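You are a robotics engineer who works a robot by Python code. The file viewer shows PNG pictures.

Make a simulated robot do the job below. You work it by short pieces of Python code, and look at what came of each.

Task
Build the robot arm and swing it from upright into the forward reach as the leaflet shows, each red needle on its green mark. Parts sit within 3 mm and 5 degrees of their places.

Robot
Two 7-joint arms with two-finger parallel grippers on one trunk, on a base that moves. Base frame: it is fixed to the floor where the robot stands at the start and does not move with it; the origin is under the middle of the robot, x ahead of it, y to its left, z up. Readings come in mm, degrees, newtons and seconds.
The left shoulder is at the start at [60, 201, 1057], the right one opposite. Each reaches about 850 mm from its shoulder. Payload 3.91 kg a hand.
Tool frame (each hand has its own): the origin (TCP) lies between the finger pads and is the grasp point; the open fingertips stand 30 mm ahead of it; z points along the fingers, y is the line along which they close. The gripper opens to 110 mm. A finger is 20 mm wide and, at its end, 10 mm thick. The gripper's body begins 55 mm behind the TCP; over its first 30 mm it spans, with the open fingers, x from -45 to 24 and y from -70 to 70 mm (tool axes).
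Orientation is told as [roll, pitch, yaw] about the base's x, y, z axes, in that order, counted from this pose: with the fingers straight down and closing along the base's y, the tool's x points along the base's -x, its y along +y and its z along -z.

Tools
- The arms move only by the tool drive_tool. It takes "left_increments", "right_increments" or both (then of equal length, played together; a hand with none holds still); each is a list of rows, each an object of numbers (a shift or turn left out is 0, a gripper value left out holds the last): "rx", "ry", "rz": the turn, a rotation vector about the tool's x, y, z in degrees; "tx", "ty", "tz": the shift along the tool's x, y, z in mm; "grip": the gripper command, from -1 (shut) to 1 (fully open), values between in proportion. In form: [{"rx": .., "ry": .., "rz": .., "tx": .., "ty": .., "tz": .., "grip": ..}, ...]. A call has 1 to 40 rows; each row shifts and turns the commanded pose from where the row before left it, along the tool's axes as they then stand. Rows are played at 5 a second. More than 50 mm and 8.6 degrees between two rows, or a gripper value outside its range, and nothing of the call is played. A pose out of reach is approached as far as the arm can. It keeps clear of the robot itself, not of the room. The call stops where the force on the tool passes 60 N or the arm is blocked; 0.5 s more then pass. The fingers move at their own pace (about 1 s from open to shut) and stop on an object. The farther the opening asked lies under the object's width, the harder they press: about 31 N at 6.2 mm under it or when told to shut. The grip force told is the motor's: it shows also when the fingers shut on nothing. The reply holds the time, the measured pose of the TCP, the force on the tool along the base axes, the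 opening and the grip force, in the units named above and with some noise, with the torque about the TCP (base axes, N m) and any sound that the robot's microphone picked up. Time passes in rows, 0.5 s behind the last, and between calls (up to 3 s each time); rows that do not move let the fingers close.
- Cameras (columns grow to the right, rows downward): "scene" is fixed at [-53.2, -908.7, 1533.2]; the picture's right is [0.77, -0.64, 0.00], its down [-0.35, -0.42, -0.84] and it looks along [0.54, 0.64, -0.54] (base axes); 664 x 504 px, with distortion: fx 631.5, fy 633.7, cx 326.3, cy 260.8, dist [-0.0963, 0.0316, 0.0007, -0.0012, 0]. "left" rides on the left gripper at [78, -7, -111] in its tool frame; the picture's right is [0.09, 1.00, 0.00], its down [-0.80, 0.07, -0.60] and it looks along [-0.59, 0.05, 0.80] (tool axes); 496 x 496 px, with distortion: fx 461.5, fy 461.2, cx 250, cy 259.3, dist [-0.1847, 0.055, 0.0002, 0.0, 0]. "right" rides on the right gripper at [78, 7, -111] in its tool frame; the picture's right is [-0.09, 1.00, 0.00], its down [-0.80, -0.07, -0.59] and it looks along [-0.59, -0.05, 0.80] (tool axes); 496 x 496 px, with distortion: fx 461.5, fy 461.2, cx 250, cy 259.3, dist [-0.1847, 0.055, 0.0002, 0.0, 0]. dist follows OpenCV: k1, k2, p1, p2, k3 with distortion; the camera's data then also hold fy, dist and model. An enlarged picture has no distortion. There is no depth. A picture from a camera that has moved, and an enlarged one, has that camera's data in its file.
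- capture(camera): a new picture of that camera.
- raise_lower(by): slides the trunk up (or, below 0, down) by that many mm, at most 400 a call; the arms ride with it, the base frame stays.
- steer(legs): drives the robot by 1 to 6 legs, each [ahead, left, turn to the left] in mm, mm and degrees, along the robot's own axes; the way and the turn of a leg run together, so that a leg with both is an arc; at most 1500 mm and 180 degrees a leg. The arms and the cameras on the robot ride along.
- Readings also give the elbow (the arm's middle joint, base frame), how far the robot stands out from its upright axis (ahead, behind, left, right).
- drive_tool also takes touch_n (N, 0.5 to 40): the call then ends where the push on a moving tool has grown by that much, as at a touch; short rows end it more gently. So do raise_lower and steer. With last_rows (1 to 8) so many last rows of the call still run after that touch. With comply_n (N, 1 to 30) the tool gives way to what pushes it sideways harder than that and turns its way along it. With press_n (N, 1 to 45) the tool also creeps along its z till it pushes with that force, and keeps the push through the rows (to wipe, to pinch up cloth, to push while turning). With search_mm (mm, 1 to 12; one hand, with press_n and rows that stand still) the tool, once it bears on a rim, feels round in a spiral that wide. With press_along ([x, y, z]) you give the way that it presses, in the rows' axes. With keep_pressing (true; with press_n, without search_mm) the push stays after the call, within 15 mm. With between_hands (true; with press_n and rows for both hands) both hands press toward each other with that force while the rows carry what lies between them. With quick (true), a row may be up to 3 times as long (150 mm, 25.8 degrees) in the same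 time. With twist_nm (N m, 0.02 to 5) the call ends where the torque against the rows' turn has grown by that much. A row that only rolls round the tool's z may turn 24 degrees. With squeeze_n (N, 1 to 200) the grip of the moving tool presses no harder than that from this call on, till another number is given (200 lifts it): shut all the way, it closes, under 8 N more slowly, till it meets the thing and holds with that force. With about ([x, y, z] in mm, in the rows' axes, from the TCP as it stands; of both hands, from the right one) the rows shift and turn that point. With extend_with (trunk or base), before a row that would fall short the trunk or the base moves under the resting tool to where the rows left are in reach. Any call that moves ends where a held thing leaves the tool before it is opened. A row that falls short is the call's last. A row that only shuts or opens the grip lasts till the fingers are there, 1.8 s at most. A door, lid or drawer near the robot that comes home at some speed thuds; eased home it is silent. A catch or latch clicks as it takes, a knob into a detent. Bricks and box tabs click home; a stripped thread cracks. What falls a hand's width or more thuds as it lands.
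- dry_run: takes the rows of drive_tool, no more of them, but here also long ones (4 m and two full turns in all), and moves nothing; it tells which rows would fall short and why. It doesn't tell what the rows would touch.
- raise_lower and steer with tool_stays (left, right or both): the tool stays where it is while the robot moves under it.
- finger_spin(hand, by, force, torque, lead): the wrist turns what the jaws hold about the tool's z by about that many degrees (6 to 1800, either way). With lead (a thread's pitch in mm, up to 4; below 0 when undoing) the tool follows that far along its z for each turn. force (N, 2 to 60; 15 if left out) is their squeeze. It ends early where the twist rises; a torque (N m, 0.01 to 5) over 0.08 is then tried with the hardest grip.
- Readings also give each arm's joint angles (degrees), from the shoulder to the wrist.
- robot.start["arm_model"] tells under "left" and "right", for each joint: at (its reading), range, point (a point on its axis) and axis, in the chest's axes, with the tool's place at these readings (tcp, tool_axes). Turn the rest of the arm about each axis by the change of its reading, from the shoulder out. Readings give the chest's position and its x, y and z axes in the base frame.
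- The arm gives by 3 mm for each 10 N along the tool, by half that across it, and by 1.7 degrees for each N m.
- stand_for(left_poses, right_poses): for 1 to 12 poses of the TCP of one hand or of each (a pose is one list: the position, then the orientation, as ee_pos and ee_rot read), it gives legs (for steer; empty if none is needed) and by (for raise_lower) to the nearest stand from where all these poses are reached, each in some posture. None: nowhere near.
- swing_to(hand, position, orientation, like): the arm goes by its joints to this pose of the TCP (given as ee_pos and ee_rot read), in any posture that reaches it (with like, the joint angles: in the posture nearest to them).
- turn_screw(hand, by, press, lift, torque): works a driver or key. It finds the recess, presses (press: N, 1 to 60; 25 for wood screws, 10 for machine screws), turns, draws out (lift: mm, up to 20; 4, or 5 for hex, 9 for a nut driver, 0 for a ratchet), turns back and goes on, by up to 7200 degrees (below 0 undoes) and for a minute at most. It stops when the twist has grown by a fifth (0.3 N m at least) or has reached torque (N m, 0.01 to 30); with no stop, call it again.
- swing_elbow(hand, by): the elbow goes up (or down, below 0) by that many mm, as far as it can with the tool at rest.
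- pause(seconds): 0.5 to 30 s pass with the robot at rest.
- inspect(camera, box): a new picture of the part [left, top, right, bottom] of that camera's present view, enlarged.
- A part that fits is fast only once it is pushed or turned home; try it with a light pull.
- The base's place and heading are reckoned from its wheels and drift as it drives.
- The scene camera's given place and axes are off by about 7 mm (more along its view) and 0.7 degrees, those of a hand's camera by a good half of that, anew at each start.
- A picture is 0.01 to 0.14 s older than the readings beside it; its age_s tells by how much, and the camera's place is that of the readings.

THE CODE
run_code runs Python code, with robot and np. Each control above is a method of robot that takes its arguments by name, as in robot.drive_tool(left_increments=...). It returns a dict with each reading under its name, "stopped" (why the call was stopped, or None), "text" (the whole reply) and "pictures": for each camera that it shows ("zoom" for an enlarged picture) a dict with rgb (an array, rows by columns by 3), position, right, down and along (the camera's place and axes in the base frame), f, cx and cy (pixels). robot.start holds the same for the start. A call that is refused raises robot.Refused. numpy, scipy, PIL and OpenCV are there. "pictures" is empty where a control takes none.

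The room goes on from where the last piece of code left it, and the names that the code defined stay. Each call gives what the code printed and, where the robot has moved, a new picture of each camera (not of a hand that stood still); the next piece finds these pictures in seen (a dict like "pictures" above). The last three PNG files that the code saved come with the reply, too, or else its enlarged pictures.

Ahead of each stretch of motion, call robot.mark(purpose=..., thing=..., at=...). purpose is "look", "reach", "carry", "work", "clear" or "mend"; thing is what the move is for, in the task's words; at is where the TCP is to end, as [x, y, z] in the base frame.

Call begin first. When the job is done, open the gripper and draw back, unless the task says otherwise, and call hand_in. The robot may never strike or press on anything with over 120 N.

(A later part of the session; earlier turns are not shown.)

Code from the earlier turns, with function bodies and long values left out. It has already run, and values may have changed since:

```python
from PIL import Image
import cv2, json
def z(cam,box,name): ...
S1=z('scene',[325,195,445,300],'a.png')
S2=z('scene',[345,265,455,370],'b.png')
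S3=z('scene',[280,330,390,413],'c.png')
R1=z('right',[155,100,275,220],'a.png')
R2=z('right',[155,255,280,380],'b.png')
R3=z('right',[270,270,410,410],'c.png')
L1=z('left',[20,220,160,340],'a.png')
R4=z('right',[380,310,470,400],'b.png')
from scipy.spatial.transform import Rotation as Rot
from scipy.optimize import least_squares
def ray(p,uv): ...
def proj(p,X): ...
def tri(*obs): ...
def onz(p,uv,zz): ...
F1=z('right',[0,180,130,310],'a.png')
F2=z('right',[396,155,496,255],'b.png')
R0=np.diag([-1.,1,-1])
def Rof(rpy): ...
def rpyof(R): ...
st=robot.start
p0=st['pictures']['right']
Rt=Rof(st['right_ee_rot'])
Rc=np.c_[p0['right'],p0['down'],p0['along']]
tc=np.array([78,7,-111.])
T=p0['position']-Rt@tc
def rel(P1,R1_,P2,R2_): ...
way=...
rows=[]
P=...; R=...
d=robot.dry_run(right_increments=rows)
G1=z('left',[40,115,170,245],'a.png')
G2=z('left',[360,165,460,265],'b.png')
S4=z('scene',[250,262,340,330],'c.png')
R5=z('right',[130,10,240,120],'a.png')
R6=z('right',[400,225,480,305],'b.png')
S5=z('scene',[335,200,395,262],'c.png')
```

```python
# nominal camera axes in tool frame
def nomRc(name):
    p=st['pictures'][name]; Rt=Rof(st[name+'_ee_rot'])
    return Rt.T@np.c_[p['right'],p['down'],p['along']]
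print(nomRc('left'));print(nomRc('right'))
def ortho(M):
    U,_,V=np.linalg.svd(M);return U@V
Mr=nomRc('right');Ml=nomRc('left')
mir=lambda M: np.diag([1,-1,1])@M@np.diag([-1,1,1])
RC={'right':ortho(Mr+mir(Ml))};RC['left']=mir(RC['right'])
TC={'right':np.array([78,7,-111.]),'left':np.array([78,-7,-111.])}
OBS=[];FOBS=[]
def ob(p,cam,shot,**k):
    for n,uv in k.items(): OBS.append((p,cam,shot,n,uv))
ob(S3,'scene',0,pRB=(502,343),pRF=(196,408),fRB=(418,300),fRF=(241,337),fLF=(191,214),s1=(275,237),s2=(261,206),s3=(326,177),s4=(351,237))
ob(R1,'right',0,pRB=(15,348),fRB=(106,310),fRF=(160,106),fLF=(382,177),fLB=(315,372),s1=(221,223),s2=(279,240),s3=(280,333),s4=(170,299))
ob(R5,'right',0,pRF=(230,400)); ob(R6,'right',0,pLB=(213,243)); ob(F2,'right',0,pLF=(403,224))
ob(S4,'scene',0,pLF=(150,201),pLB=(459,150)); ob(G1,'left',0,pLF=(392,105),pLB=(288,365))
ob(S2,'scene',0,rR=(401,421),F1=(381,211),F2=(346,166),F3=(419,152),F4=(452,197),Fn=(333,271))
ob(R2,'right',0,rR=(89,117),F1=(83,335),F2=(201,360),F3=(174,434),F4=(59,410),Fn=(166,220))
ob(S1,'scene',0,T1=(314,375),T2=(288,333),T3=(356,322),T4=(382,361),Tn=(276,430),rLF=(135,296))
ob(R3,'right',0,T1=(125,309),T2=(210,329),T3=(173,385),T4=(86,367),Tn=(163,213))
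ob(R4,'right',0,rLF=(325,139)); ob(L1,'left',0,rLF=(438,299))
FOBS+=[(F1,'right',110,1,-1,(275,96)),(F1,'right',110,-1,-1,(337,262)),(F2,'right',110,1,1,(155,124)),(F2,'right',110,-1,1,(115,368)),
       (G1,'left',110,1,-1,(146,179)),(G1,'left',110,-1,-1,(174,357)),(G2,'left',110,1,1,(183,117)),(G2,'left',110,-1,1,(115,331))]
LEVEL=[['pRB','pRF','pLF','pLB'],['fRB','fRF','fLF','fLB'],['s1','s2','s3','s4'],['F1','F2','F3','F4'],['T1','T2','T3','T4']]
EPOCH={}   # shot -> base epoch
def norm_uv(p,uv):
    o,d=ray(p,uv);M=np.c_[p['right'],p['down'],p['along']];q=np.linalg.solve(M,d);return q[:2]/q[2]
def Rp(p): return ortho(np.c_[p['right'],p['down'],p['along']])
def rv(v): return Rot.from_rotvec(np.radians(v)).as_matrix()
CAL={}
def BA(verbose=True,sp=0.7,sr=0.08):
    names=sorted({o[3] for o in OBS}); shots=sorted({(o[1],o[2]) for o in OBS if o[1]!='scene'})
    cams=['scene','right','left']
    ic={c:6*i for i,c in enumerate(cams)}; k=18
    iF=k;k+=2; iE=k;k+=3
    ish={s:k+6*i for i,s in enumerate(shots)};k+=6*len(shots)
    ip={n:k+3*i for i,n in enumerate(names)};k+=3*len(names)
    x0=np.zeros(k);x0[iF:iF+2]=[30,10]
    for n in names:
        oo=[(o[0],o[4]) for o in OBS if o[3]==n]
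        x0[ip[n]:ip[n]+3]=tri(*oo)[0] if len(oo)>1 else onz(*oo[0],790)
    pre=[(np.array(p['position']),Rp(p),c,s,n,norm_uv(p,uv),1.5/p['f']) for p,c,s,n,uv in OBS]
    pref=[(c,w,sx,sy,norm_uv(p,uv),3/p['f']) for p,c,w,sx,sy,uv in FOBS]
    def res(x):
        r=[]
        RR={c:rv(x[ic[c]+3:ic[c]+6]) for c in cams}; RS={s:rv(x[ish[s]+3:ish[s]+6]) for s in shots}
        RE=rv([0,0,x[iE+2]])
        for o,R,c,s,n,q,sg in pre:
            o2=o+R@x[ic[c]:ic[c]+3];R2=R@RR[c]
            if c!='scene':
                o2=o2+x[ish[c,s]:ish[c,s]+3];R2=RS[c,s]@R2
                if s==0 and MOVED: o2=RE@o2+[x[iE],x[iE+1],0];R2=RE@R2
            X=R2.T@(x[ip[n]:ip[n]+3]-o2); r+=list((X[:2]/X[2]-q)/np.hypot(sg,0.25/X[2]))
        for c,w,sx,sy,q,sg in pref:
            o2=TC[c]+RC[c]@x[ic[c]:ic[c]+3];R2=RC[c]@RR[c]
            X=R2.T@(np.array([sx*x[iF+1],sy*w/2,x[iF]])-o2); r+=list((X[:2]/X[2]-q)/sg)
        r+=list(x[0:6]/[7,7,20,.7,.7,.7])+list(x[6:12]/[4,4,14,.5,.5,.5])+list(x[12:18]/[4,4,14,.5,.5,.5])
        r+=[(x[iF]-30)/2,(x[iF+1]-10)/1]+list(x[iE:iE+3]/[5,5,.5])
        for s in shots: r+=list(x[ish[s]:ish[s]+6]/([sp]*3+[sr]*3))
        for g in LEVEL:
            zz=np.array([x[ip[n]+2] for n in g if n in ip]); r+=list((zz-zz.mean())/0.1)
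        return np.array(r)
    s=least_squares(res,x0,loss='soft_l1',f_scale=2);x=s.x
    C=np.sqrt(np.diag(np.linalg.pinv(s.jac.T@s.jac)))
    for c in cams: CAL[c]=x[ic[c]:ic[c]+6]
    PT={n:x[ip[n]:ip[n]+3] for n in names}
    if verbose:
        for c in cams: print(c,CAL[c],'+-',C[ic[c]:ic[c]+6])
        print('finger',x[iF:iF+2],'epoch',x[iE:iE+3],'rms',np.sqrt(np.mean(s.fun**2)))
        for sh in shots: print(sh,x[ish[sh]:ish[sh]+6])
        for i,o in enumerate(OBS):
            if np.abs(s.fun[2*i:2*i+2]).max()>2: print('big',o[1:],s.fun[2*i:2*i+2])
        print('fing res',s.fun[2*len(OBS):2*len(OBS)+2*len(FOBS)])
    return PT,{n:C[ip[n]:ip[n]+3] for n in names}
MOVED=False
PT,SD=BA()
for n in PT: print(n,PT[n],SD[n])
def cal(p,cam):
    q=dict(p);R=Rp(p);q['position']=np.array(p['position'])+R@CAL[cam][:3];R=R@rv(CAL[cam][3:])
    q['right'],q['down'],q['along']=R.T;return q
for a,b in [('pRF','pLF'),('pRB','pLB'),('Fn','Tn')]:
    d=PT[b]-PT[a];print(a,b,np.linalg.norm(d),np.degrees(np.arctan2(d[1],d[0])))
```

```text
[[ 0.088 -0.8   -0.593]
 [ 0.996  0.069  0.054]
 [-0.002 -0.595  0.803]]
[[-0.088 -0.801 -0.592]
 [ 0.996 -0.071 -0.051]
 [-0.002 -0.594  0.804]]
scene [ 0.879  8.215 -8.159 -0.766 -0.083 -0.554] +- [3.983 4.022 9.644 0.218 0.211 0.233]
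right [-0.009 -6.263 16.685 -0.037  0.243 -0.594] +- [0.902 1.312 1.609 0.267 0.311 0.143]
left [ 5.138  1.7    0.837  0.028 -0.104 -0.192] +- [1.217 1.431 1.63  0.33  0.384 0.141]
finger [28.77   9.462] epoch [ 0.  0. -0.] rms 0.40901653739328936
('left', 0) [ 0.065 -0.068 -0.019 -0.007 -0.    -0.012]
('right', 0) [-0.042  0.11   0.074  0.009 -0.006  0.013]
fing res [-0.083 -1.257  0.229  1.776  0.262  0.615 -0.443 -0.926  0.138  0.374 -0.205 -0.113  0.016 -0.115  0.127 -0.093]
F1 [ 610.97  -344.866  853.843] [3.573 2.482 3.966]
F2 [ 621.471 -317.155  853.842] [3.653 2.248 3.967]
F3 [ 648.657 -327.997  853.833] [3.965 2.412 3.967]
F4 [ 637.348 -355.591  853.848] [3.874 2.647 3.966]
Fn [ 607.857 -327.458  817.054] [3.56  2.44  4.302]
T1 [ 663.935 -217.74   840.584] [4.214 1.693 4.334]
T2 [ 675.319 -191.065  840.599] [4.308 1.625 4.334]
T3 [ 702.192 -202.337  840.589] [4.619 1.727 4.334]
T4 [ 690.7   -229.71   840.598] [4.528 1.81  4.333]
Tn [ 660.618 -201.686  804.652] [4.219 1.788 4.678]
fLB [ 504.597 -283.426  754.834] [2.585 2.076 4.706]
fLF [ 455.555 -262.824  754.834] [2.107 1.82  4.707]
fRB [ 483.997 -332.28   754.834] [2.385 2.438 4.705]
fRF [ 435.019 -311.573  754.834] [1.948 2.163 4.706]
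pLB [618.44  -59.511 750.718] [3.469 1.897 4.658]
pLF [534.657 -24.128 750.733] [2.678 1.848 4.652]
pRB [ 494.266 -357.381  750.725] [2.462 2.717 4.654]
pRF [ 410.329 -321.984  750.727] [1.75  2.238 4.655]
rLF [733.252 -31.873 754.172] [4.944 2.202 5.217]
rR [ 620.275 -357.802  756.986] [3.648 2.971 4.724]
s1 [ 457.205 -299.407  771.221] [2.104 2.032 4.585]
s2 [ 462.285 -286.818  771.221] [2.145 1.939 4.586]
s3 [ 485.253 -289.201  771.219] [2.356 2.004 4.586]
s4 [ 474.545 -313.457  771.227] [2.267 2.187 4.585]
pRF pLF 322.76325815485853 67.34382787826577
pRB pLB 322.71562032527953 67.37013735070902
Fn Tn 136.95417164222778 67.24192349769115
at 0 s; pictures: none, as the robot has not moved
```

```python
sc=cal(st['pictures']['scene'],'scene');rc=cal(st['pictures']['right'],'right');lc=cal(st['pictures']['left'],'left')
print('table corner',onz(sc,(290,428),737),onz(rc,(150,22),737),'edge',onz(lc,(250,127),737),onz(lc,(0,12),737),onz(sc,(203,175),737))
print('far leg foot',onz(sc,(212,257),0))
for zz in (150,200,250,300): print('base corner',onz(sc,(127,385),zz),onz(sc,(85,287),zz))
print('upper top',[onz(cal(S5,'scene'),(289,92),zz) for zz in (880,890,900)])
print('leaflet top',[onz(sc,(483,105),zz) for zz in (1000,1050,1100)], 'bottom',onz(sc,(410,223),790),onz(sc,(506,340),790),'ledge',onz(sc,(492,381),737))
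def emu(way,base,show=True):
    bx,by,bt=base;Rb=rv([0,0,bt])
    P=np.array(st['right_ee_pos']);R=Rof(st['right_ee_rot']);rows=[]
    for p,o in way:
        p2=Rb.T@(np.array(p,float)-[bx,by,0]);R2=Rb.T@(Rof(o) if np.ndim(o)==1 else o)
        rows.append(rel(P,R,p2,R2));P,R=p2,R2
    return robot.dry_run(right_increments=rows)['text']
yaw=-22.65;V=rv([0,0,yaw])@[1,0,0];U=rv([0,0,yaw])@[0,1,0];Z=np.array([0,0,1.])
Rd=Rof([0,0,yaw]);C=np.array([469.8,-297.5,0])
Rf=np.c_[-Z,U,V]; print(np.linalg.det(Rf))
piv=C+Z*820
def link(a): return np.sin(np.radians(a))*U+np.cos(np.radians(a))*Z
el=piv+135*link(45);wr=el+98*link(90)
Ra=lambda a: rv(-a*V)@Rf
print(rv(-45*V)@Z,link(45))
wayA=[(C+Z*1200,Rd),(C+Z*1100-V*100,rv(-45*U)@Rd),(piv+75*link(0)-V*70,Rf),(piv+75*link(0)-V*10,Rf),(piv+75*link(45)-V*10,Ra(45)),(piv+75*link(45)-V*65,Ra(45)),(el+55*link(45)-V*65,Ra(45)),(el+55*link(45)-V*10,Ra(45)),(el+55*link(90)-V*10,Ra(90)),(el+55*link(90)-V*65,Ra(90)),(wr+45*link(90)-V*65,Ra(90)),(wr+45*link(90)-V*10,Ra(90)),(wr+45*link(120)-V*10,Ra(120)),(wr+45*link(120)-V*80,Ra(120))]
way1=[([683,-210,900],Rd),([683,-210,830],Rd),(C+Z*850,Rd),([736,-84,950],Rd),([736,-84,880],Rd),(C+Z*1000,Rd),([630,-336,845],Rd),([656,-273,790],Rd),([710,-147,790],Rd),(C+Z*1200,Rd)]
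for b in [(110,50,0),(130,200,0),(190,190,-22.6),(160,120,-22.6)]:
    print(b,'\n  asm',emu(way1,b),'\n  A',emu(wayA,b))
print(emu(wayA,(0,0,0)))
```

```text
table corner [ 347.432 -341.695  737.   ] [ 344.029 -339.042  737.   ] edge [521.012  77.981 737.   ] [ 424.933 -156.023  737.   ] [715.008 564.196 737.   ]
far leg foot [1045.321 1194.605    0.   ]
base corner [360.428 534.584 150.   ] [ 458.141 1112.289  150.   ]
base corner [345.21  481.984 200.   ] [ 439.385 1038.768  200.   ]
base corner [329.993 429.383 250.   ] [420.629 965.247 250.   ]
base corner [314.775 376.783 300.   ] [401.873 891.727 300.   ]
upper top [array([744.715, -63.926, 880.   ]), array([732.351, -77.05 , 890.   ]), array([719.988, -90.174, 900.   ])]
leaflet top [array([1198.843,  -11.737, 1000.   ]), array([1080.263,  -97.112, 1050.   ]), array([ 961.684, -182.487, 1100.   ])] bottom [910.147 -61.229 790.   ] [ 744.186 -463.702  790.   ] ledge [ 690.858 -484.288  737.   ]
1.0000000000000002
[0.272 0.653 0.707] [0.272 0.653 0.707]
(110, 50, 0) 
  asm every row is in reach 
  A right hand would fall short: row 3, 4, 5, 6, 7, 8, 9, 10, 11, 12, 13, 14 (row 3: joint 4 at its end (1 is at the shoulder); short by 174.0 mm and 38.0 degrees; the last pose is in reach with the trunk moved by -50.0 mm; with extend_with the robot looks for a place from which the rows are in reach)
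(130, 200, 0) 
  asm every row is in reach 
  A right hand would fall short: row 7, 10, 11, 12, 13, 14 (row 7: joint 4 at its end (1 is at the shoulder); short by 11.0 mm and 0.0 degrees; the last pose is in reach with the trunk moved by -300.0 mm; with extend_with the robot looks for a place from which the rows are in reach)
(190, 190, -22.6) 
  asm every row is in reach 
  A right hand would fall short: row 7, 8, 9, 10, 11, 12, 13, 14 (row 7: the arm would meet the robot's body; short by 91.0 mm and 0.0 degrees; the last pose is in reach with the trunk moved by -50.0 mm; with extend_with the robot looks for a place from which the rows are in reach)
(160, 120, -22.6) 
  asm every row is in reach 
  A right hand would fall short: row 3, 4, 5, 6, 7, 8, 9, 10, 11, 12, 14 (row 3: joint 4 at its end (1 is at the shoulder); short by 138.0 mm and 30.0 degrees; the last pose is in reach with the trunk moved by -50.0 mm; with extend_with the robot looks for a place from which the rows are in reach)
right hand would fall short: row 3 (row 3: the arm would meet the robot's body; short by 10.0 mm and 2.0 degrees; another posture of the arm reaches the last pose; with extend_with the robot looks for a place from which the rows are in reach)
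at 0 s; pictures: scene
```

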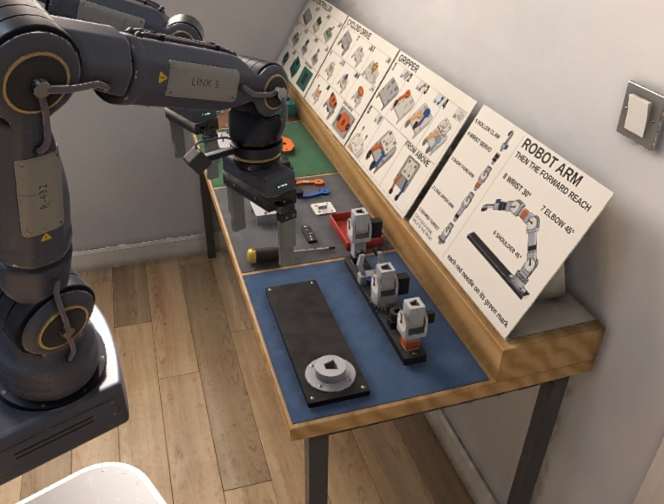

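```python
def show(r):
    print('stopped:',r['stopped'])
    for k in r:
        if k in('stopped','text','pictures') or k.startswith('left') or k in('stands out','chest axes','trunk travel left (down, up)'): continue
        print(' ',k,r[k])
robot.mark(purpose='reach',thing='geared turret',at=[683,-210,838])
r=robot.steer(legs=[[120,60,0]]);show(r)
print(r['pictures'].keys())
```

```text
stopped: None
  clock 1.6
  right_ee_pos [487.6, -193.3, 1067.0]
  right_ee_rot [0.1, 0.2, 0.0]
  right_contact_force [0.5, 0.2, 1.0]
  right_wrist_torque [0.02, 0.01, 0.02]
  right_grip_width 110.1
  right_grasp_force 0.1
  right_joint angles [-10.4, 2.9, -6.0, 109.0, -20.8, 71.0, 11.8]
  right_elbow [196.0, -253.2, 1373.9]
  robot x, y, heading [119.4, 58.2, 0.1]
  chest position [122.4, 59.7, 1056.0]
dict_keys([])
at 2 s; pictures: scene, right, left
```

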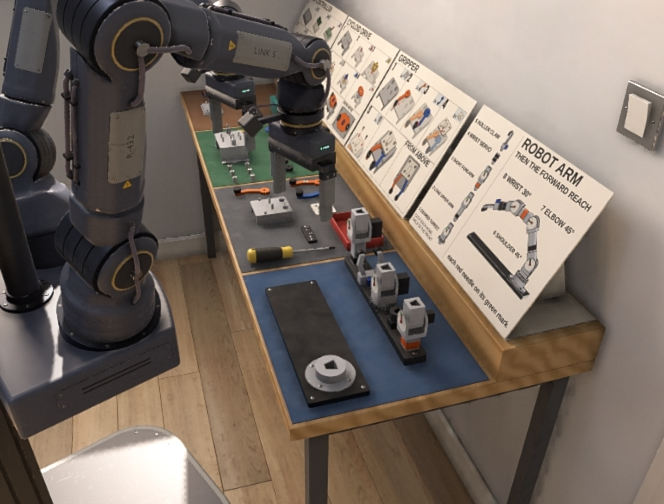

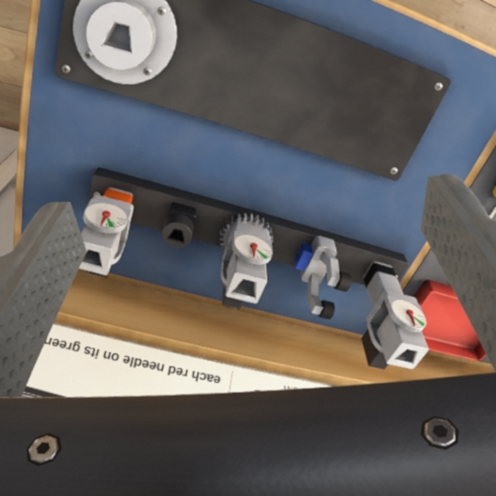

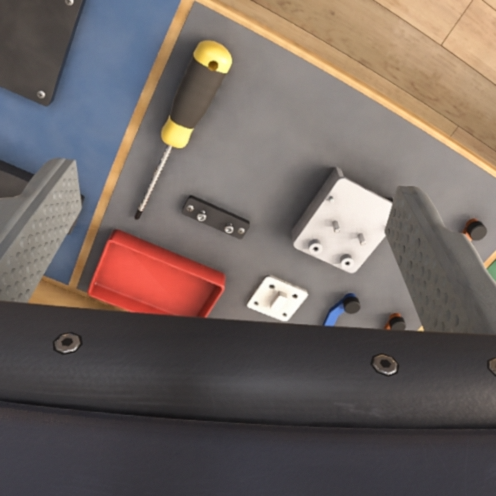

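```python
def z(cam,box,name=None):
    r=robot.inspect(camera=cam,box=[int(b) for b in box]);p=r['pictures']['zoom']
    if name: Image.fromarray(p['rgb']).save(name)
    return p
def sheet(ps,name):
    Image.fromarray(np.hstack([p['rgb'] if isinstance(p,dict) else p for p in ps])).save(name)
def toolpose(p,cam='right'):
    R=Rp(p)@RC[cam].T;return np.array(p['position'])-R@TC[cam],R
print(toolpose(seen['right'])[0],rpyof(toolpose(seen['right'])[1]), toolpose(p0)[0])
A1=z('right',[50,0,180,130],'a.png')
A2=z('right',[70,160,205,295],'b.png')
A3=z('right',[190,200,305,315],'c.png')
A4=z('right',[275,225,375,325]);A5=z('right',[335,250,460,375]);A6=z('right',[360,68,480,188])
```

```text
[ 487.869 -193.34  1067.795] [ 0.083  0.217 -0.075] [ 365.966 -254.19  1067.423]
at 2 s; pictures: a.png, b.png, c.png
```

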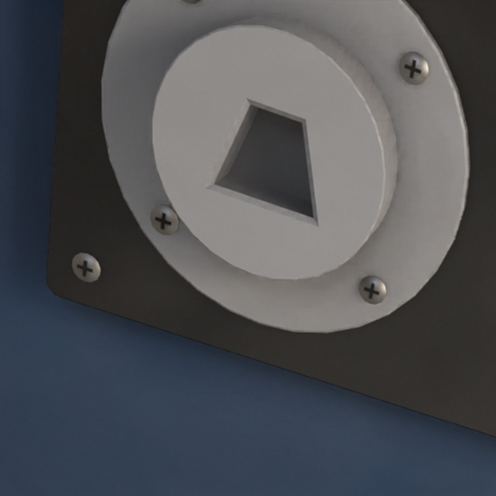

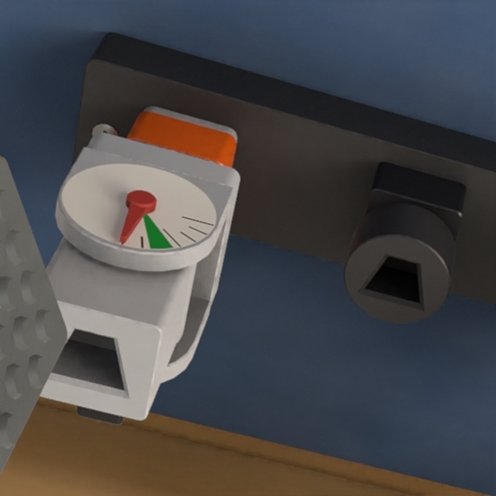

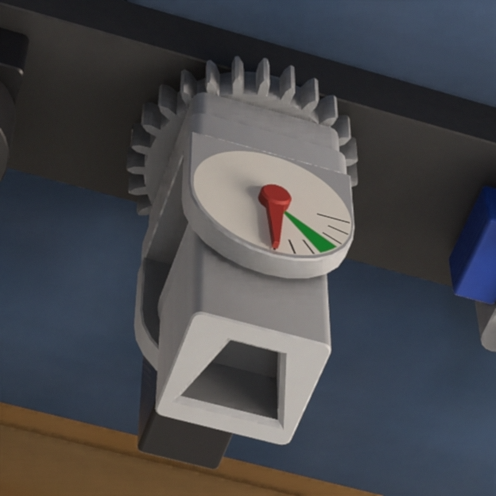

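```python
sheet([A4],'a.png');sheet([A5],'b.png');sheet([A6],'c.png')
```

```text
at 2 s; pictures: a.png, b.png, c.png
```

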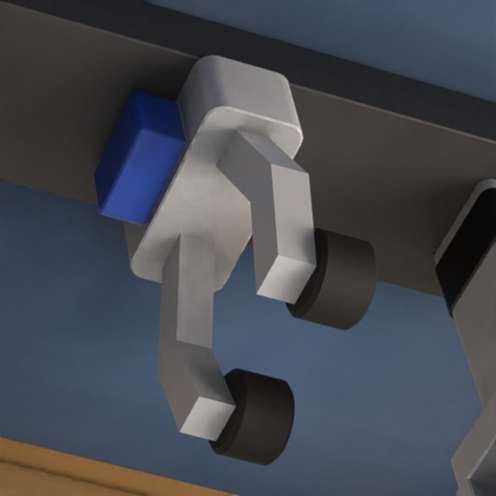

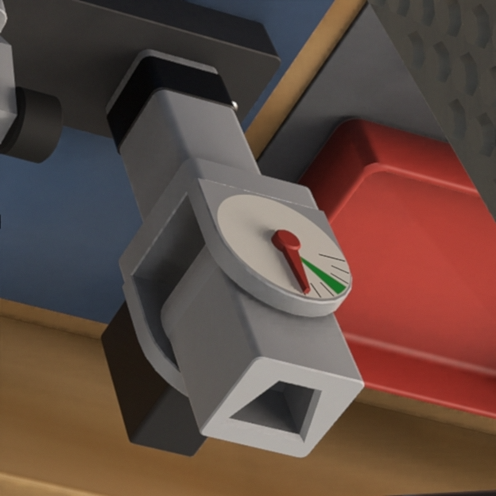

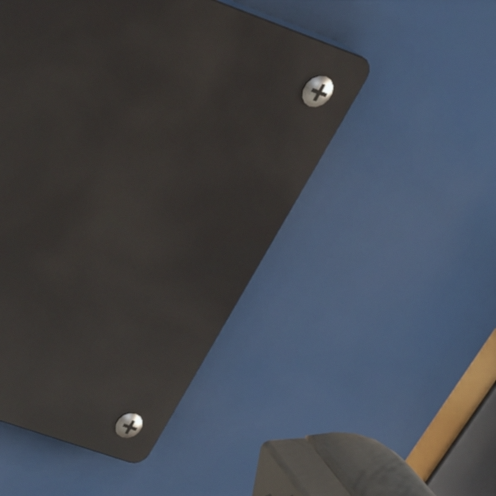

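```python
MOVED=True
ob(A1,'right',1,pRB=(85,269),fRB=(163,221),fLB=(372,291),fLF=(413,68),s1=(249,98),s2=(308,119),s3=(319,227),s4=(207,186))
ob(A6,'right',1,pLF=(319,92),pLB=(129,427))
ob(A3,'right',1,t1=(230,339),t2=(287,352),t3=(284,423),t4=(179,396),Tn=(275,196),T1=(197,312),T2=(331,346),T3=(288,444),T4=(156,409))
ob(R3,'right',0,t1=(144,324),t2=(181,333),t3=(170,371),t4=(103,355))
ob(S1,'scene',0,t1=(319,359),t2=(305,341),t3=(348,329),t4=(368,360))
ob(A5,'right',1,u1=(278,380),u2=(322,390),u3=(305,441),u4=(225,419),U1=(258,356),U2=(364,380),U3=(304,457),U4=(201,430),Un=(286,240))
ob(S5,'scene',0,u1=(266,108),u2=(248,86),u3=(306,68),u4=(337,108),U1=(255,126),U2=(218,74),U3=(321,59),U4=(361,110),Un=(198,229))
ob(R2,'right',0,g1=(117,360),g2=(158,369),g3=(160,415),g4=(83,398),w1=(371,240),w2=(400,247),w3=(398,282),w4=(341,267))
ob(S2,'scene',0,g1=(386,195),g2=(371,177),g3=(410,162),g4=(433,194),w2=(296,214),w3=(330,203))
ob(A2,'right',1,g1=(74,328),g2=(117,338),g3=(129,398),F2=(161,326),F3=(146,419),Fn=(141,201),w1=(387,254),w2=(420,264),w3=(422,309),w4=(359,291))
ob(A4,'right',1,c1=(279,254),c2=(315,265),c3=(294,303),c4=(257,292),d1=(198,396),d2=(234,406),d3=(215,441),d4=(179,431),b1=(141,125),b4=(99,214))
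ob(R3,'right',0,c1=(389,305),c2=(413,311),c3=(398,331),c4=(375,325),d1=(334,379),d2=(357,385),b1=(295,207),b4=(264,250))
LEVEL+=[[c+str(i) for i in (1,2,3,4)] for c in 'tuUgw']+[[c+str(i) for i in (1,2,3,4) for c in 'cd'],['b1','b4']]
PT,SD=BA()
cen=lambda c:np.mean([PT[k+str(i)] for i in (1,2,3,4) for k in c],0)
def vuz(X): X=np.array(X)-C;return np.array([X@V,X@U,X[2]])
def W(v,u,zz): return C+v*V+u*U+zz*Z
def frame():
    global yaw,V,U,C,Rd
    d=PT['pLF']+PT['pLB']-PT['pRF']-PT['pRB'];yaw=np.degrees(np.arctan2(d[1],d[0]))-90
    V=rv([0,0,yaw])@[1,0,0];U=rv([0,0,yaw])@[0,1,0];C=cen('s')*[1,1,0];Rd=Rof([0,0,yaw]);print('yaw',yaw,'C',C)
frame()
for n in PT: print(n,vuz(PT[n]).round(1),SD[n].round(1))
for c in ['s','t','T','u','U','g','F','w','cd']: print(c,cen(c),vuz(cen(c)))
```

```text
scene [-1.131 11.155 -0.804 -0.574 -0.018 -0.608] +- [3.725 3.406 8.01  0.164 0.199 0.212]
right [-0.765 -6.219 16.525 -0.062  0.505 -0.544] +- [0.605 1.294 1.633 0.233 0.208 0.131]
left [ 5.077  1.696  0.676 -0.01  -0.085 -0.195] +- [1.181 1.386 1.651 0.287 0.372 0.139]
finger [28.6    9.468] epoch [ 1.099  0.438 -0.104] rms 0.4562268849377119
('left', 0) [ 0.043 -0.065 -0.006 -0.007 -0.001 -0.01 ]
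('right', 0) [-0.022  0.074 -0.028 -0.016 -0.013  0.01 ]
('right', 1) [0.018 0.021 0.107 0.034 0.005 0.004]
fing res [-0.055 -1.208  0.185  1.931  0.353  0.612 -0.542 -1.043  0.148  0.348 -0.191 -0.113  0.026 -0.106  0.094 -0.077]
yaw -22.738638235936364 C [ 469.721 -296.245    0.   ]
F1 [147.2  10.1 856.2] [2.2 2.  3.3]
F2 [146.2  39.4 856.2] [2.2 1.8 3.3]
F3 [175.1  39.9 856.2] [2.4 1.9 3.3]
F4 [175.4  10.4 856.2] [2.4 2.1 3.3]
Fn [138.   24.8 819.8] [2.2 1.9 3.5]
T1 [147.2 146.6 843.3] [2.6 1.4 3.5]
T2 [147.3 175.6 843.3] [2.7 1.3 3.5]
T3 [176.  175.8 843.3] [2.9 1.4 3.5]
T4 [175.6 146.  843.3] [2.8 1.5 3.5]
Tn [138.3 160.7 807.4] [2.7 1.4 3.8]
U1 [147.2 302.7 883.3] [3.4 1.5 3.5]
U2 [146.8 331.3 883.3] [3.5 1.7 3.5]
U3 [175.6 332.  883.3] [3.7 1.7 3.5]
U4 [175.6 302.9 883.3] [3.6 1.5 3.5]
Un [138.1 316.8 847. ] [3.4 1.7 3.8]
b1 [147.6 218.2 777.4] [3.5 1.4 4.6]
b4 [171.8 218.3 777.4] [3.7 1.5 4.6]
c1 [137.1 237.1 825.7] [3.1 1.3 3.9]
c2 [137.4 245.1 825.7] [3.1 1.3 3.9]
c3 [147.4 245.2 825.7] [3.2 1.4 3.9]
c4 [147.1 237.  825.7] [3.2 1.3 3.9]
d1 [175.7 236.9 825.7] [3.5 1.4 3.9]
d2 [175.9 245.1 825.7] [3.5 1.4 3.9]
d3 [185.9 245.2 825.7] [3.6 1.4 3.9]
d4 [185.6 237.1 825.7] [3.5 1.4 3.9]
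fLB [ 26.6  26.  757.3] [1.7 1.7 3.9]
fLF [-26.3  26.  757.3] [1.5 1.5 3.9]
fRB [ 26.4 -26.8 757.3] [1.6 1.9 3.9]
fRF [-26.4 -26.6 757.3] [1.5 1.8 3.9]
g1 [153.4  20.  855.7] [2.2 2.  3.3]
g2 [152.9  30.3 855.8] [2.2 1.9 3.3]
g3 [169.8  35.1 855.8] [2.4 1.9 3.3]
g4 [169.8  15.  855.8] [2.4 2.1 3.3]
pLB [ 45.6 275.9 753. ] [2.4 1.6 3.9]
pLF [-45.  276.2 753. ] [1.9 1.6 3.9]
pRB [ 45.6 -45.7 753. ] [1.7 2.1 3.9]
pRF [-45.  -45.6 753. ] [1.5 1.8 3.9]
rLF [140.1 345.2 757. ] [3.6 1.9 4.3]
rR [160.9   2.2 759.7] [2.4 2.3 3.9]
s1 [-10.8  -6.8 773.4] [1.5 1.7 3.8]
s2 [-10.9   6.8 773.4] [1.5 1.6 3.8]
s3 [ 11.2  13.3 773.4] [1.6 1.6 3.8]
s4 [ 10.6 -13.3 773.5] [1.5 1.8 3.8]
t1 [152.5 155.5 842.7] [2.7 1.4 3.5]
t2 [152.1 167.9 842.7] [2.7 1.3 3.5]
t3 [171.1 173.  842.7] [2.9 1.4 3.5]
t4 [170.7 149.6 842.7] [2.8 1.4 3.5]
u1 [153.4 311.7 882.9] [3.5 1.6 3.5]
u2 [152.9 323.7 882.9] [3.5 1.6 3.5]
u3 [170.6 329.3 882.9] [3.7 1.6 3.5]
u4 [170.4 306.7 882.9] [3.6 1.5 3.5]
w1 [154.4  86.  790.2] [2.5 1.8 3.8]
w2 [154.3  95.1 790.2] [2.6 1.7 3.8]
w3 [168.8  98.9 790.1] [2.7 1.7 3.8]
w4 [168.   81.3 790.2] [2.7 1.8 3.8]
s [ 469.721 -296.245  773.441] [  0.      0.    773.441]
t [ 681.163 -209.764  842.673] [161.581 161.488 842.673]
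T [ 680.916 -210.173  843.294] [161.512 161.015 843.294]
u [741.822 -65.627 882.932] [161.813 317.868 882.932]
U [741.118 -66.053 883.327] [161.328 317.203 883.327]
g [ 628.364 -335.518  855.759] [161.494  25.099 855.759]
F [ 627.808 -335.471  856.161] [160.962  24.928 856.161]
w [ 653.465 -275.319  790.156] [161.375  90.322 790.156]
cd [ 711.878 -136.335  825.736] [161.527 241.082 825.736]
at 2 s; pictures: none, as the robot has not moved
```

```python
from scipy.spatial.transform import Slerp
CMD={'P':np.array([487.7,-193.3,1067.4]),'R':Rof([0.07,0.17,-0.03]),'g':1.0}
gw=lambda w: w/55.-1
def plan(way,R1=None,g1=None,step=45,acc=18,blend=30,rstep=7.5,rspan=(0,1),gspan=(0,0.6)):
    pts=[CMD['P']]+[np.array(w,float) for w in way];dense=[pts[0]]
    for i in range(1,len(pts)-1):
        a,b,c=pts[i-1:i+2];la=np.linalg.norm(a-b);lc_=np.linalg.norm(c-b)
        bl=blend[i-1] if np.ndim(blend) else blend
        pa=b+(a-b)/la*min(bl,la*(1 if i==1 else .5));pc=b+(c-b)/lc_*min(bl,lc_*(1 if i==len(pts)-2 else .5))
        dense+=[(1-t)**2*pa+2*t*(1-t)*b+t*t*pc for t in np.linspace(0,1,15)]
    dense=np.array(dense+[pts[-1]]);s=np.r_[0,np.cumsum(np.linalg.norm(np.diff(dense,axis=0),axis=1))];L=max(s[-1],1e-6)
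    R1=CMD['R'] if R1 is None else R1
    ang=np.degrees(Rot.from_matrix(CMD['R'].T@R1).magnitude())/(rspan[1]-rspan[0])
    Le=max(L,ang/rstep*step);n=1
    while True:
        k=np.arange(n)+.5;w=np.minimum(step,acc*np.minimum(k,n-k))
        if w.sum()>=Le: break
        n+=1
    f=np.cumsum(w)/w.sum();sl=Slerp([0,1],Rot.from_matrix([CMD['R'],R1]));out=[]
    for t in f:
        p=np.array([np.interp(t*L,s,dense[:,j]) for j in range(3)])
        g=CMD['g'] if g1 is None else CMD['g']+(g1-CMD['g'])*np.clip((t-gspan[0])/(gspan[1]-gspan[0]),0,1)
        out.append((p,sl(np.clip((t-rspan[0])/(rspan[1]-rspan[0]),0,1)).as_matrix(),g))
    return out
def torows(poses):
    P,R=CMD['P'],CMD['R'];rows=[]
    for p,Rn,g in poses:
        d=rel(P,R,p,Rn);d['grip']=float(g);rows.append(d);P,R=p,Rn
    return rows
LOG=[]
def play(poses,still=0,**k):
    poses=list(poses)+[poses[-1]]*still
    r=robot.drive_tool(right_increments=torows(poses),**k)
    CMD['P'],CMD['R'],CMD['g']=poses[-1]
    rep(r);return r
def rep(r):
    F=np.array(r['right_contact_force']);M=np.array(r['right_wrist_torque'])
    pc=toolpose(r['pictures']['right']) if 'right' in r['pictures'] else None
    LOG.append((dict(CMD),{k:v for k,v in r.items() if k!='pictures'},pc))
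    print('t',r['clock'],'stopped',r['stopped'],'| cmd',vuz(CMD['P']).round(1),'ee',vuz(r['right_ee_pos']).round(1),r['right_ee_rot'],'cam',(vuz(pc[0]).round(1),rpyof(pc[1]).round(2)) if pc else None)
    print('   F vuz',np.round([F@V,F@U,F[2]],1),'M',np.round([M@V,M@U,M[2]],2),'w',r['right_grip_width'],'gf',r['right_grasp_force'],'q',r['right_joint angles'])
    for k in r:
        if k not in st and not k.startswith('left'): print('   ',k,r[k])
robot.mark(purpose='reach',thing='geared turret',at=[681,-210,840])
r=play(plan([W(161.5,161.2,935),W(161.5,161.2,895)],Rd,gw(56),blend=40))
print(r['text'])
def box(cam,X,h,pic=None):
    uv=proj(cal(pic or r['pictures'][cam],cam),X)[0];Wd,H=(664,504) if cam=='scene' else (496,496);hw=h*Wd/H
    x=np.clip(uv[0],hw,Wd-hw);y=np.clip(uv[1],h,H-h);return [x-hw,y-h,x+hw,y+h]
B1=z('right',box('right',W(155,161,820),100),'a.png')
```

```text
t 3.9 stopped None | cmd [161.5 161.2 895. ] ee [162.1 161.1 893.9] [0.1, 0.1, -22.6] cam None
   F vuz [ 0.6 -0.6 -0.4] M [ 0.03 -0.02  0.01] w 55.2 gf 0.1 q [-1.1, 45.8, -11.1, 78.2, -14.6, 54.9, 24.2]
    right joints allow a turn about the tool's z of [190.0, -220.0]
clock: 3.9
left_ee_pos: [561.4, 127.2, 1054.3]
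left_ee_rot: [0.0, 0.1, 0.0]
left_contact_force: [0.1, 0.1, 0.2]
left_wrist_torque: [0.0, -0.03, 0.01]
left_grip_width: 110.4
left_grasp_force: 0.0
left_joint angles: [-32.3, 27.5, -6.7, 92.3, -15.9, 70.1, 32.8]
left_elbow: [309.2, 287.6, 1368.4]
right_ee_pos: [681.5, -210.3, 893.9]
right_ee_rot: [0.1, 0.1, -22.6]
right_contact_force: [0.3, -0.8, -0.4]
right_wrist_torque: [0.02, -0.03, 0.01]
right_grip_width: 55.2
right_grasp_force: 0.1
right_joint angles: [-1.1, 45.8, -11.1, 78.2, -14.6, 54.9, 24.2]
right_elbow: [422.5, -214.6, 1281.2]
right joints allow a turn about the tool's z of: [190.0, -220.0]
trunk travel left (down, up): [-501.0, 89.0]
robot x, y, heading: [119.2, 58.2, 0.1]
stands out: [609.0, 287.0, 297.0, 336.0]
chest position: [122.6, 59.5, 1056.0]
chest axes: [[1.0, -0.0002, -0.0023], [0.0002, 1.0, 0.0004], [0.0023, -0.0004, 1.0]]
Traceback (most recent call last):
  File "code17", line 51, in <module>
    B1=z('right',box('right',W(155,161,820),100),'a.png')
                 ~~~^^^^^^^^^^^^^^^^^^^^^^^^^^^^
  File "code17", line 49, in box
    uv=proj(cal(pic or r['pictures'][cam],cam),X)[0];Wd,H=(664,504) if cam=='scene' else (496,496);hw=h*Wd/H
                       ~~~~~~~~~~~~~^^^^^
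KeyError: 'right'
at 4 s; pictures: scene, right
```

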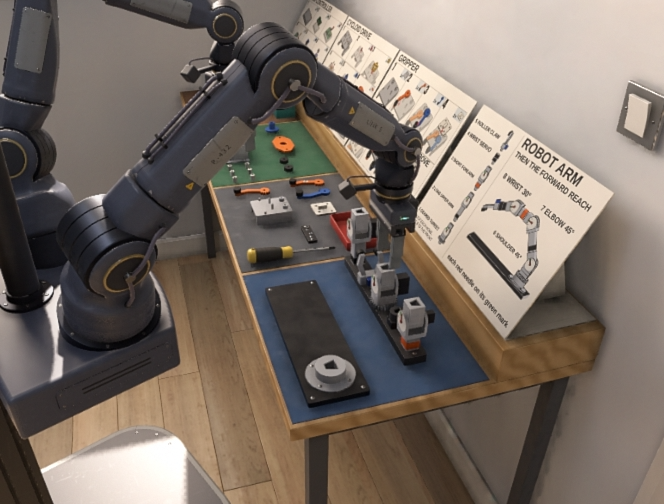

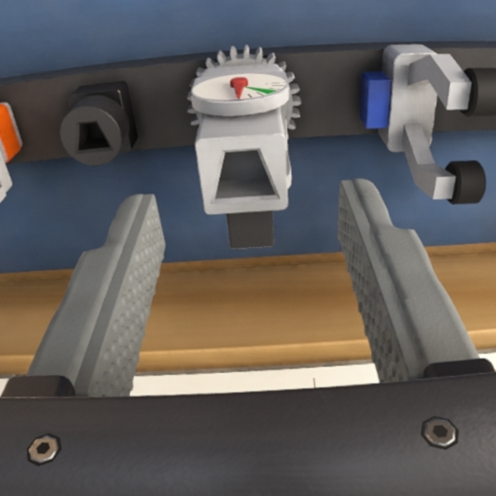

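```python
def cap(cam='right'): return robot.capture(camera=cam)['pictures'][cam]
def box(cam,X,h):
    uv=proj(cal(cap(cam),cam),X)[0];Wd,H=(664,504) if cam=='scene' else (496,496);hw=h*Wd/H
    x=np.clip(uv[0],hw,Wd-hw);y=np.clip(uv[1],h,H-h);return [x-hw,y-h,x+hw,y+h]
def where():
    pc=toolpose(cap());print('cam-derived TCP',vuz(pc[0]).round(1),rpyof(pc[1]).round(2));return pc
where()
B1=z('right',[150,35,335,220],'a.png')
B2=z('right',[40,65,160,185]);B3=z('right',[326,38,496,208]);sheet([B2,B3],'b.png')
B4=z('scene',box('scene',W(161,161,850),42),'c.png')
B5=z('right',[110,180,200,270]);B6=z('right',[300,170,390,260])
```

```text
cam-derived TCP [163.  162.1 894.1] [  0.14  -0.04 -22.6 ]
at 4 s; pictures: a.png, b.png, c.png
```

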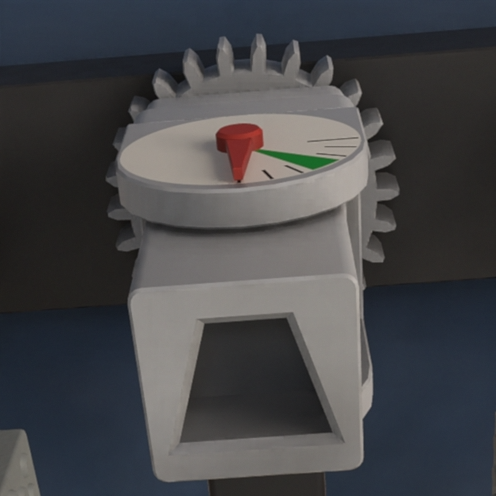

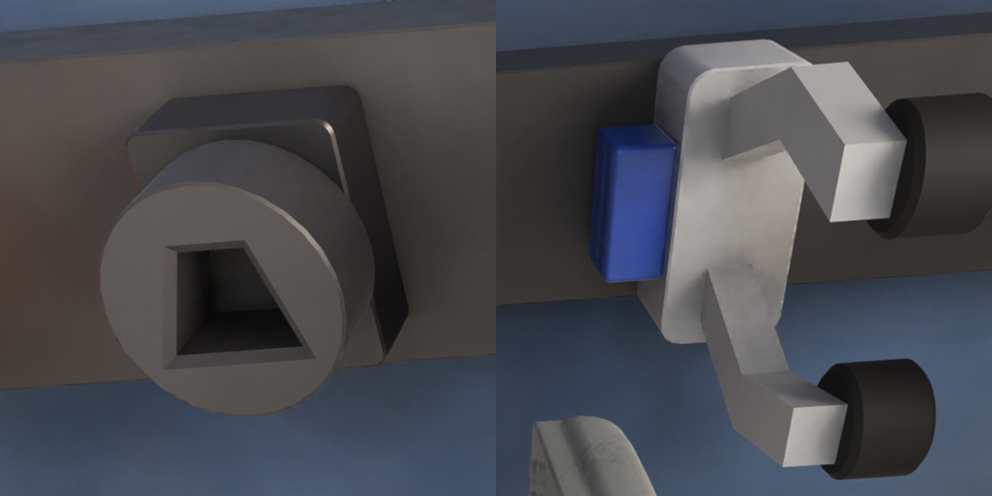

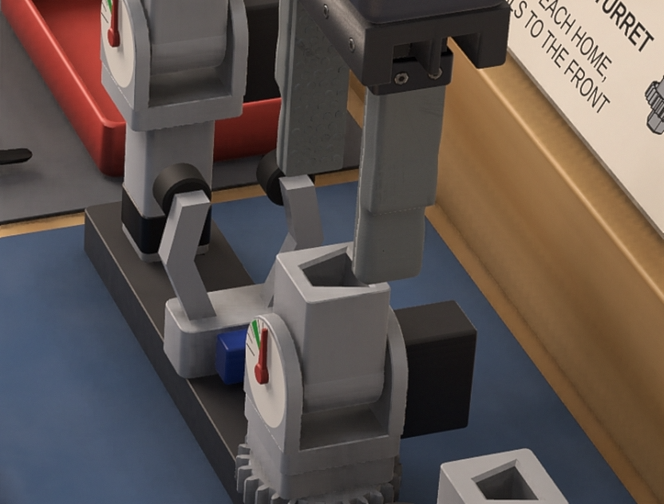

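```python
sheet([B5,B6],'a.png')
```

```text
at 4 s; pictures: a.png
```

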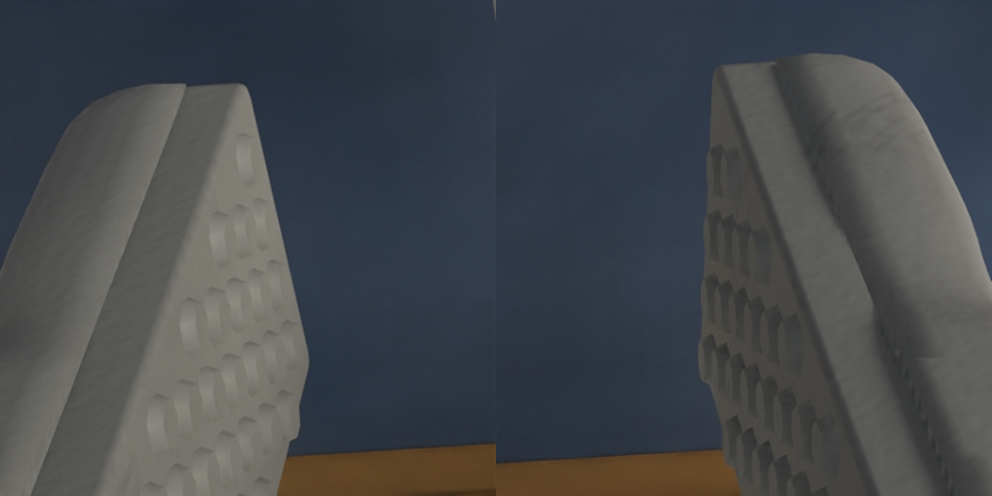

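```python
ob(B1,'right',2,t1=(196,319),t2=(295,311),t3=(347,442),t4=(169,454),Tn=(240,131))
ob(B2,'right',2,w1=(164,246),w2=(249,240),w3=(318,359),w4=(162,369))
ob(B3,'right',2,c1=(843-496,145),c2=(906-496,141),c3=(889-496,217),c4=(829-496,222),d1=(793-496,407),d2=(847-496,404),d3=(835-496,463),d4=(783-496,467))
FOBS+=[(B5,'right',55.2,1,-1,(246,84)),(B5,'right',55.2,-1,-1,(310,360)),(B6,'right',55.2,1,1,(715-496,66)),(B6,'right',55.2,-1,1,(699-496,345))]
PT,SD=BA();frame()
for c in ['s','t','T','u','U','g','F','w','cd']: print(c,cen(c),vuz(cen(c)),SD[c[0]+'1'])
Pn,Rn=where()
def overlay(p,cam,segs,name=None,col=(0,255,0)):
    im=p['rgb'].copy();q=cal(p,cam)
    for s in segs:
        uv=proj(q,np.array(s));cv2.polylines(im,[np.round(uv*16).astype(np.int32)],False,col,1,cv2.LINE_AA,4)
    if name: Image.fromarray(im).save(name)
    return im
def fingers(P,R,w): return [[P+R@[x,s*w/2,zz] for x,zz in [(10,-40),(10,30),(-10,30),(-10,-40)]] for s in (1,-1)]
overlay(B4,'scene',fingers(Pn,Rn,55.2)+[[PT['t'+i] for i in '12341']],'a.png')
```

```text
scene [-2.735 12.046  4.55  -0.494  0.03  -0.559] +- [3.344 3.344 4.057 0.139 0.161 0.182]
right [-1.009 -6.149 16.949 -0.022  0.576 -0.391] +- [0.423 1.239 1.632 0.151 0.152 0.104]
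left [ 5.516  1.786  0.687  0.011 -0.225 -0.213] +- [0.922 1.337 1.654 0.237 0.288 0.134]
finger [28.549  9.396] epoch [ 1.559  0.375 -0.071] rms 0.5701572002195955
('left', 0) [ 0.073 -0.123  0.002 -0.012 -0.003 -0.014]
('right', 0) [-0.043  0.13  -0.005 -0.024 -0.014  0.017]
('right', 1) [ 0.025 -0.112  0.176  0.013  0.008  0.028]
('right', 2) [-0.005  0.121 -0.092  0.018 -0.003 -0.027]
big ('right', 2, 't4', (169, 454)) [ 1.2   -2.119]
fing res [-0.663 -0.442 -0.375  2.427  1.128  0.133  0.377 -1.845  0.111  0.578 -0.224 -0.356 -0.047  0.108  0.265 -0.314  1.32  -0.807  0.749 -0.853 -2.136  0.356
 -0.97   2.177]
yaw -22.82489114746045 C [ 469.402 -295.236    0.   ]
s [ 469.402 -295.236  775.072] [  0.      0.    775.072] [0.793 0.91  2.449]
t [ 679.524 -209.681  844.46 ] [160.481 160.365 844.46 ] [0.903 0.692 2.31 ]
T [ 679.428 -209.981  844.786] [160.509 160.051 844.786] [1.016 0.729 2.354]
u [740.038 -66.48  884.544] [160.706 315.827 884.544] [1.517 0.973 2.42 ]
U [739.337 -66.903 884.937] [160.224 315.165 884.937] [1.476 0.949 2.418]
g [ 627.045 -334.564  856.948] [160.555  24.904 856.948] [0.908 0.907 2.299]
F [ 626.479 -334.521  857.358] [160.016  24.724 857.358] [0.985 0.95  2.301]
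w [ 652.603 -274.668  791.231] [160.877  90.024 791.231] [0.882 0.845 2.348]
cd [ 710.205 -136.585  827.483] [160.404 239.639 827.483] [1.034 0.753 2.445]
cam-derived TCP [163.4 161.6 894.1] [  0.14  -0.04 -22.6 ]
at 4 s; pictures: a.png
```

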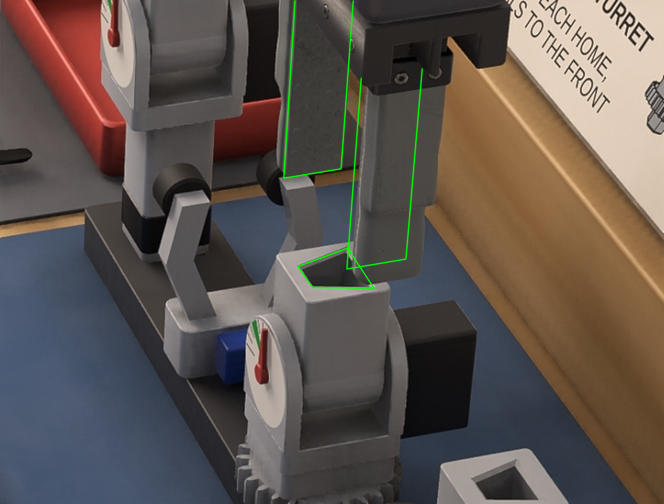

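```python
tgt=CMD['P']+(-3.0*V-1.3*U-53*Z)
ps=plan([tgt],Rof([-0.08,0,yaw-0.05]),acc=12,step=25)
ps+=[(ps[-1][0],ps[-1][1],-1)]
r=play(ps,still=2);where()
z('right',[120,100,380,360],'a.png');z('scene',box('scene',W(161,161,820),42),'b.png');
```

```text
t 7.1 stopped None | cmd [158.9 159.3 842. ] ee [159.7 159.4 843.4] [0.1, 0.0, -22.7] cam None
   F vuz [ 0.4 -0.5  0.2] M [ 0.02 -0.08  0.01] w 29.7 gf 31.2 q [0.6, 50.7, -11.5, 79.8, -14.7, 48.1, 24.6]
    right_mean force [0.3, 0.11, -0.29]
    right joints allow a turn about the tool's z of [190.0, -220.0]
cam-derived TCP [158.8 160.  842.7] [  0.18   0.05 -22.8 ]
at 7 s; pictures: scene, right, a.png, b.png
```

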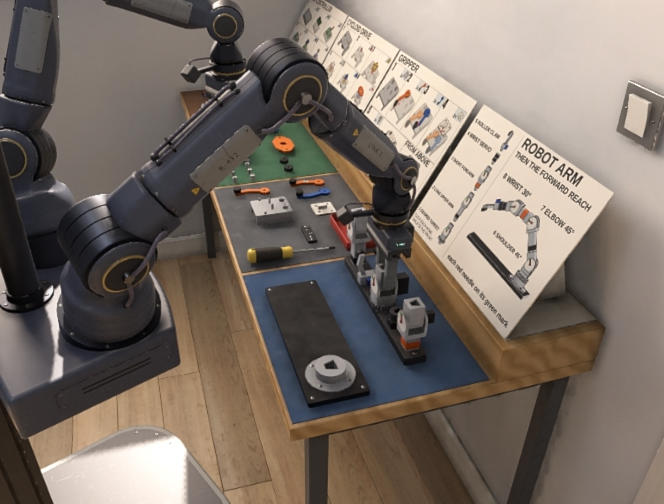

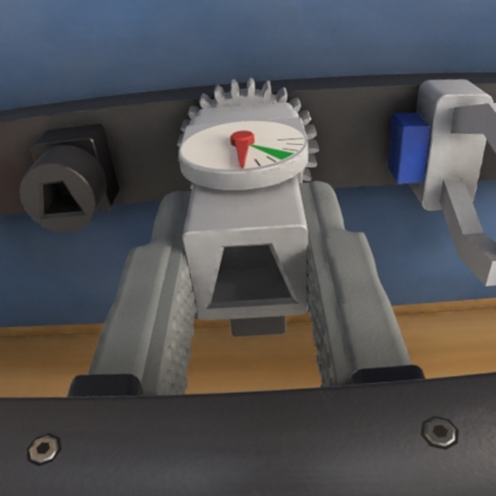

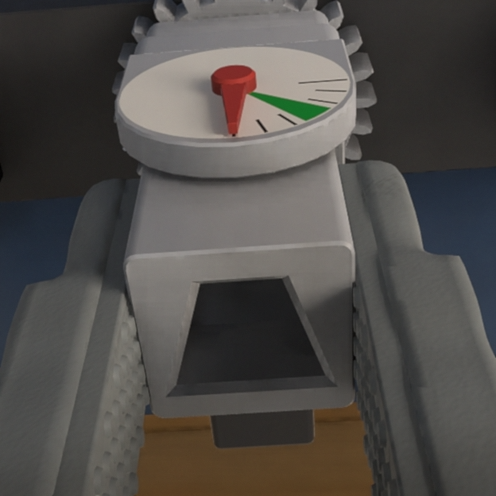

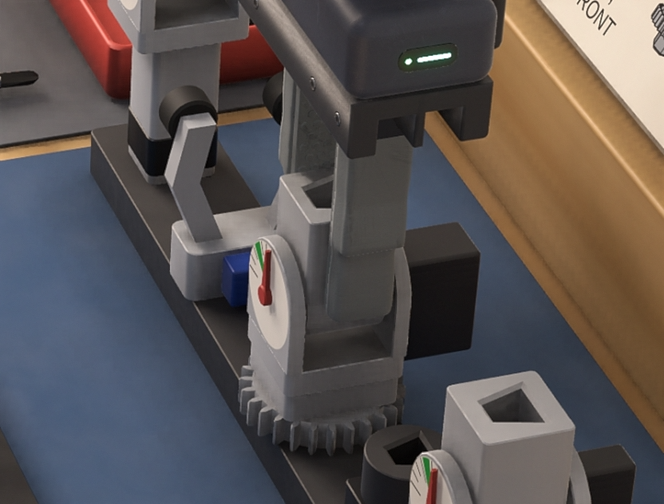

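```python
H0=z('right',[120,100,380,360])
robot.mark(purpose='carry',thing='geared turret',at=W(-1.4,-0.8,858).round().tolist())
P0=CMD['P'].copy()
r=play(plan([P0+65*Z,W(-1.4,-0.8,905),W(-1.4,-0.8,886)],acc=12,step=42,blend=[32,15]),still=1);where()
H1=z('right',[120,100,380,360]);H2=z('right',[140,0,360,220]);sheet([H1,H2],'a.png');K1=z('scene',box('scene',W(0,0,795),42),'b.png');
```

```text
t 9.7 stopped None | cmd [ -1.4  -0.8 886. ] ee [ -2.1  -1.  886. ] [-0.2, 0.1, -22.8] cam None
   F vuz [ 0.  -0.3 -0.8] M [0.   0.04 0.01] w 29.7 gf 31.0 q [8.3, 19.6, -19.1, 120.0, -21.4, 34.3, 13.9]
    right joints allow a turn about the tool's z of [230.0, -210.0]
cam-derived TCP [ -1.4  -0.4 886.5] [ -0.17   0.11 -22.72]
at 10 s; pictures: scene, right, a.png, b.png
```

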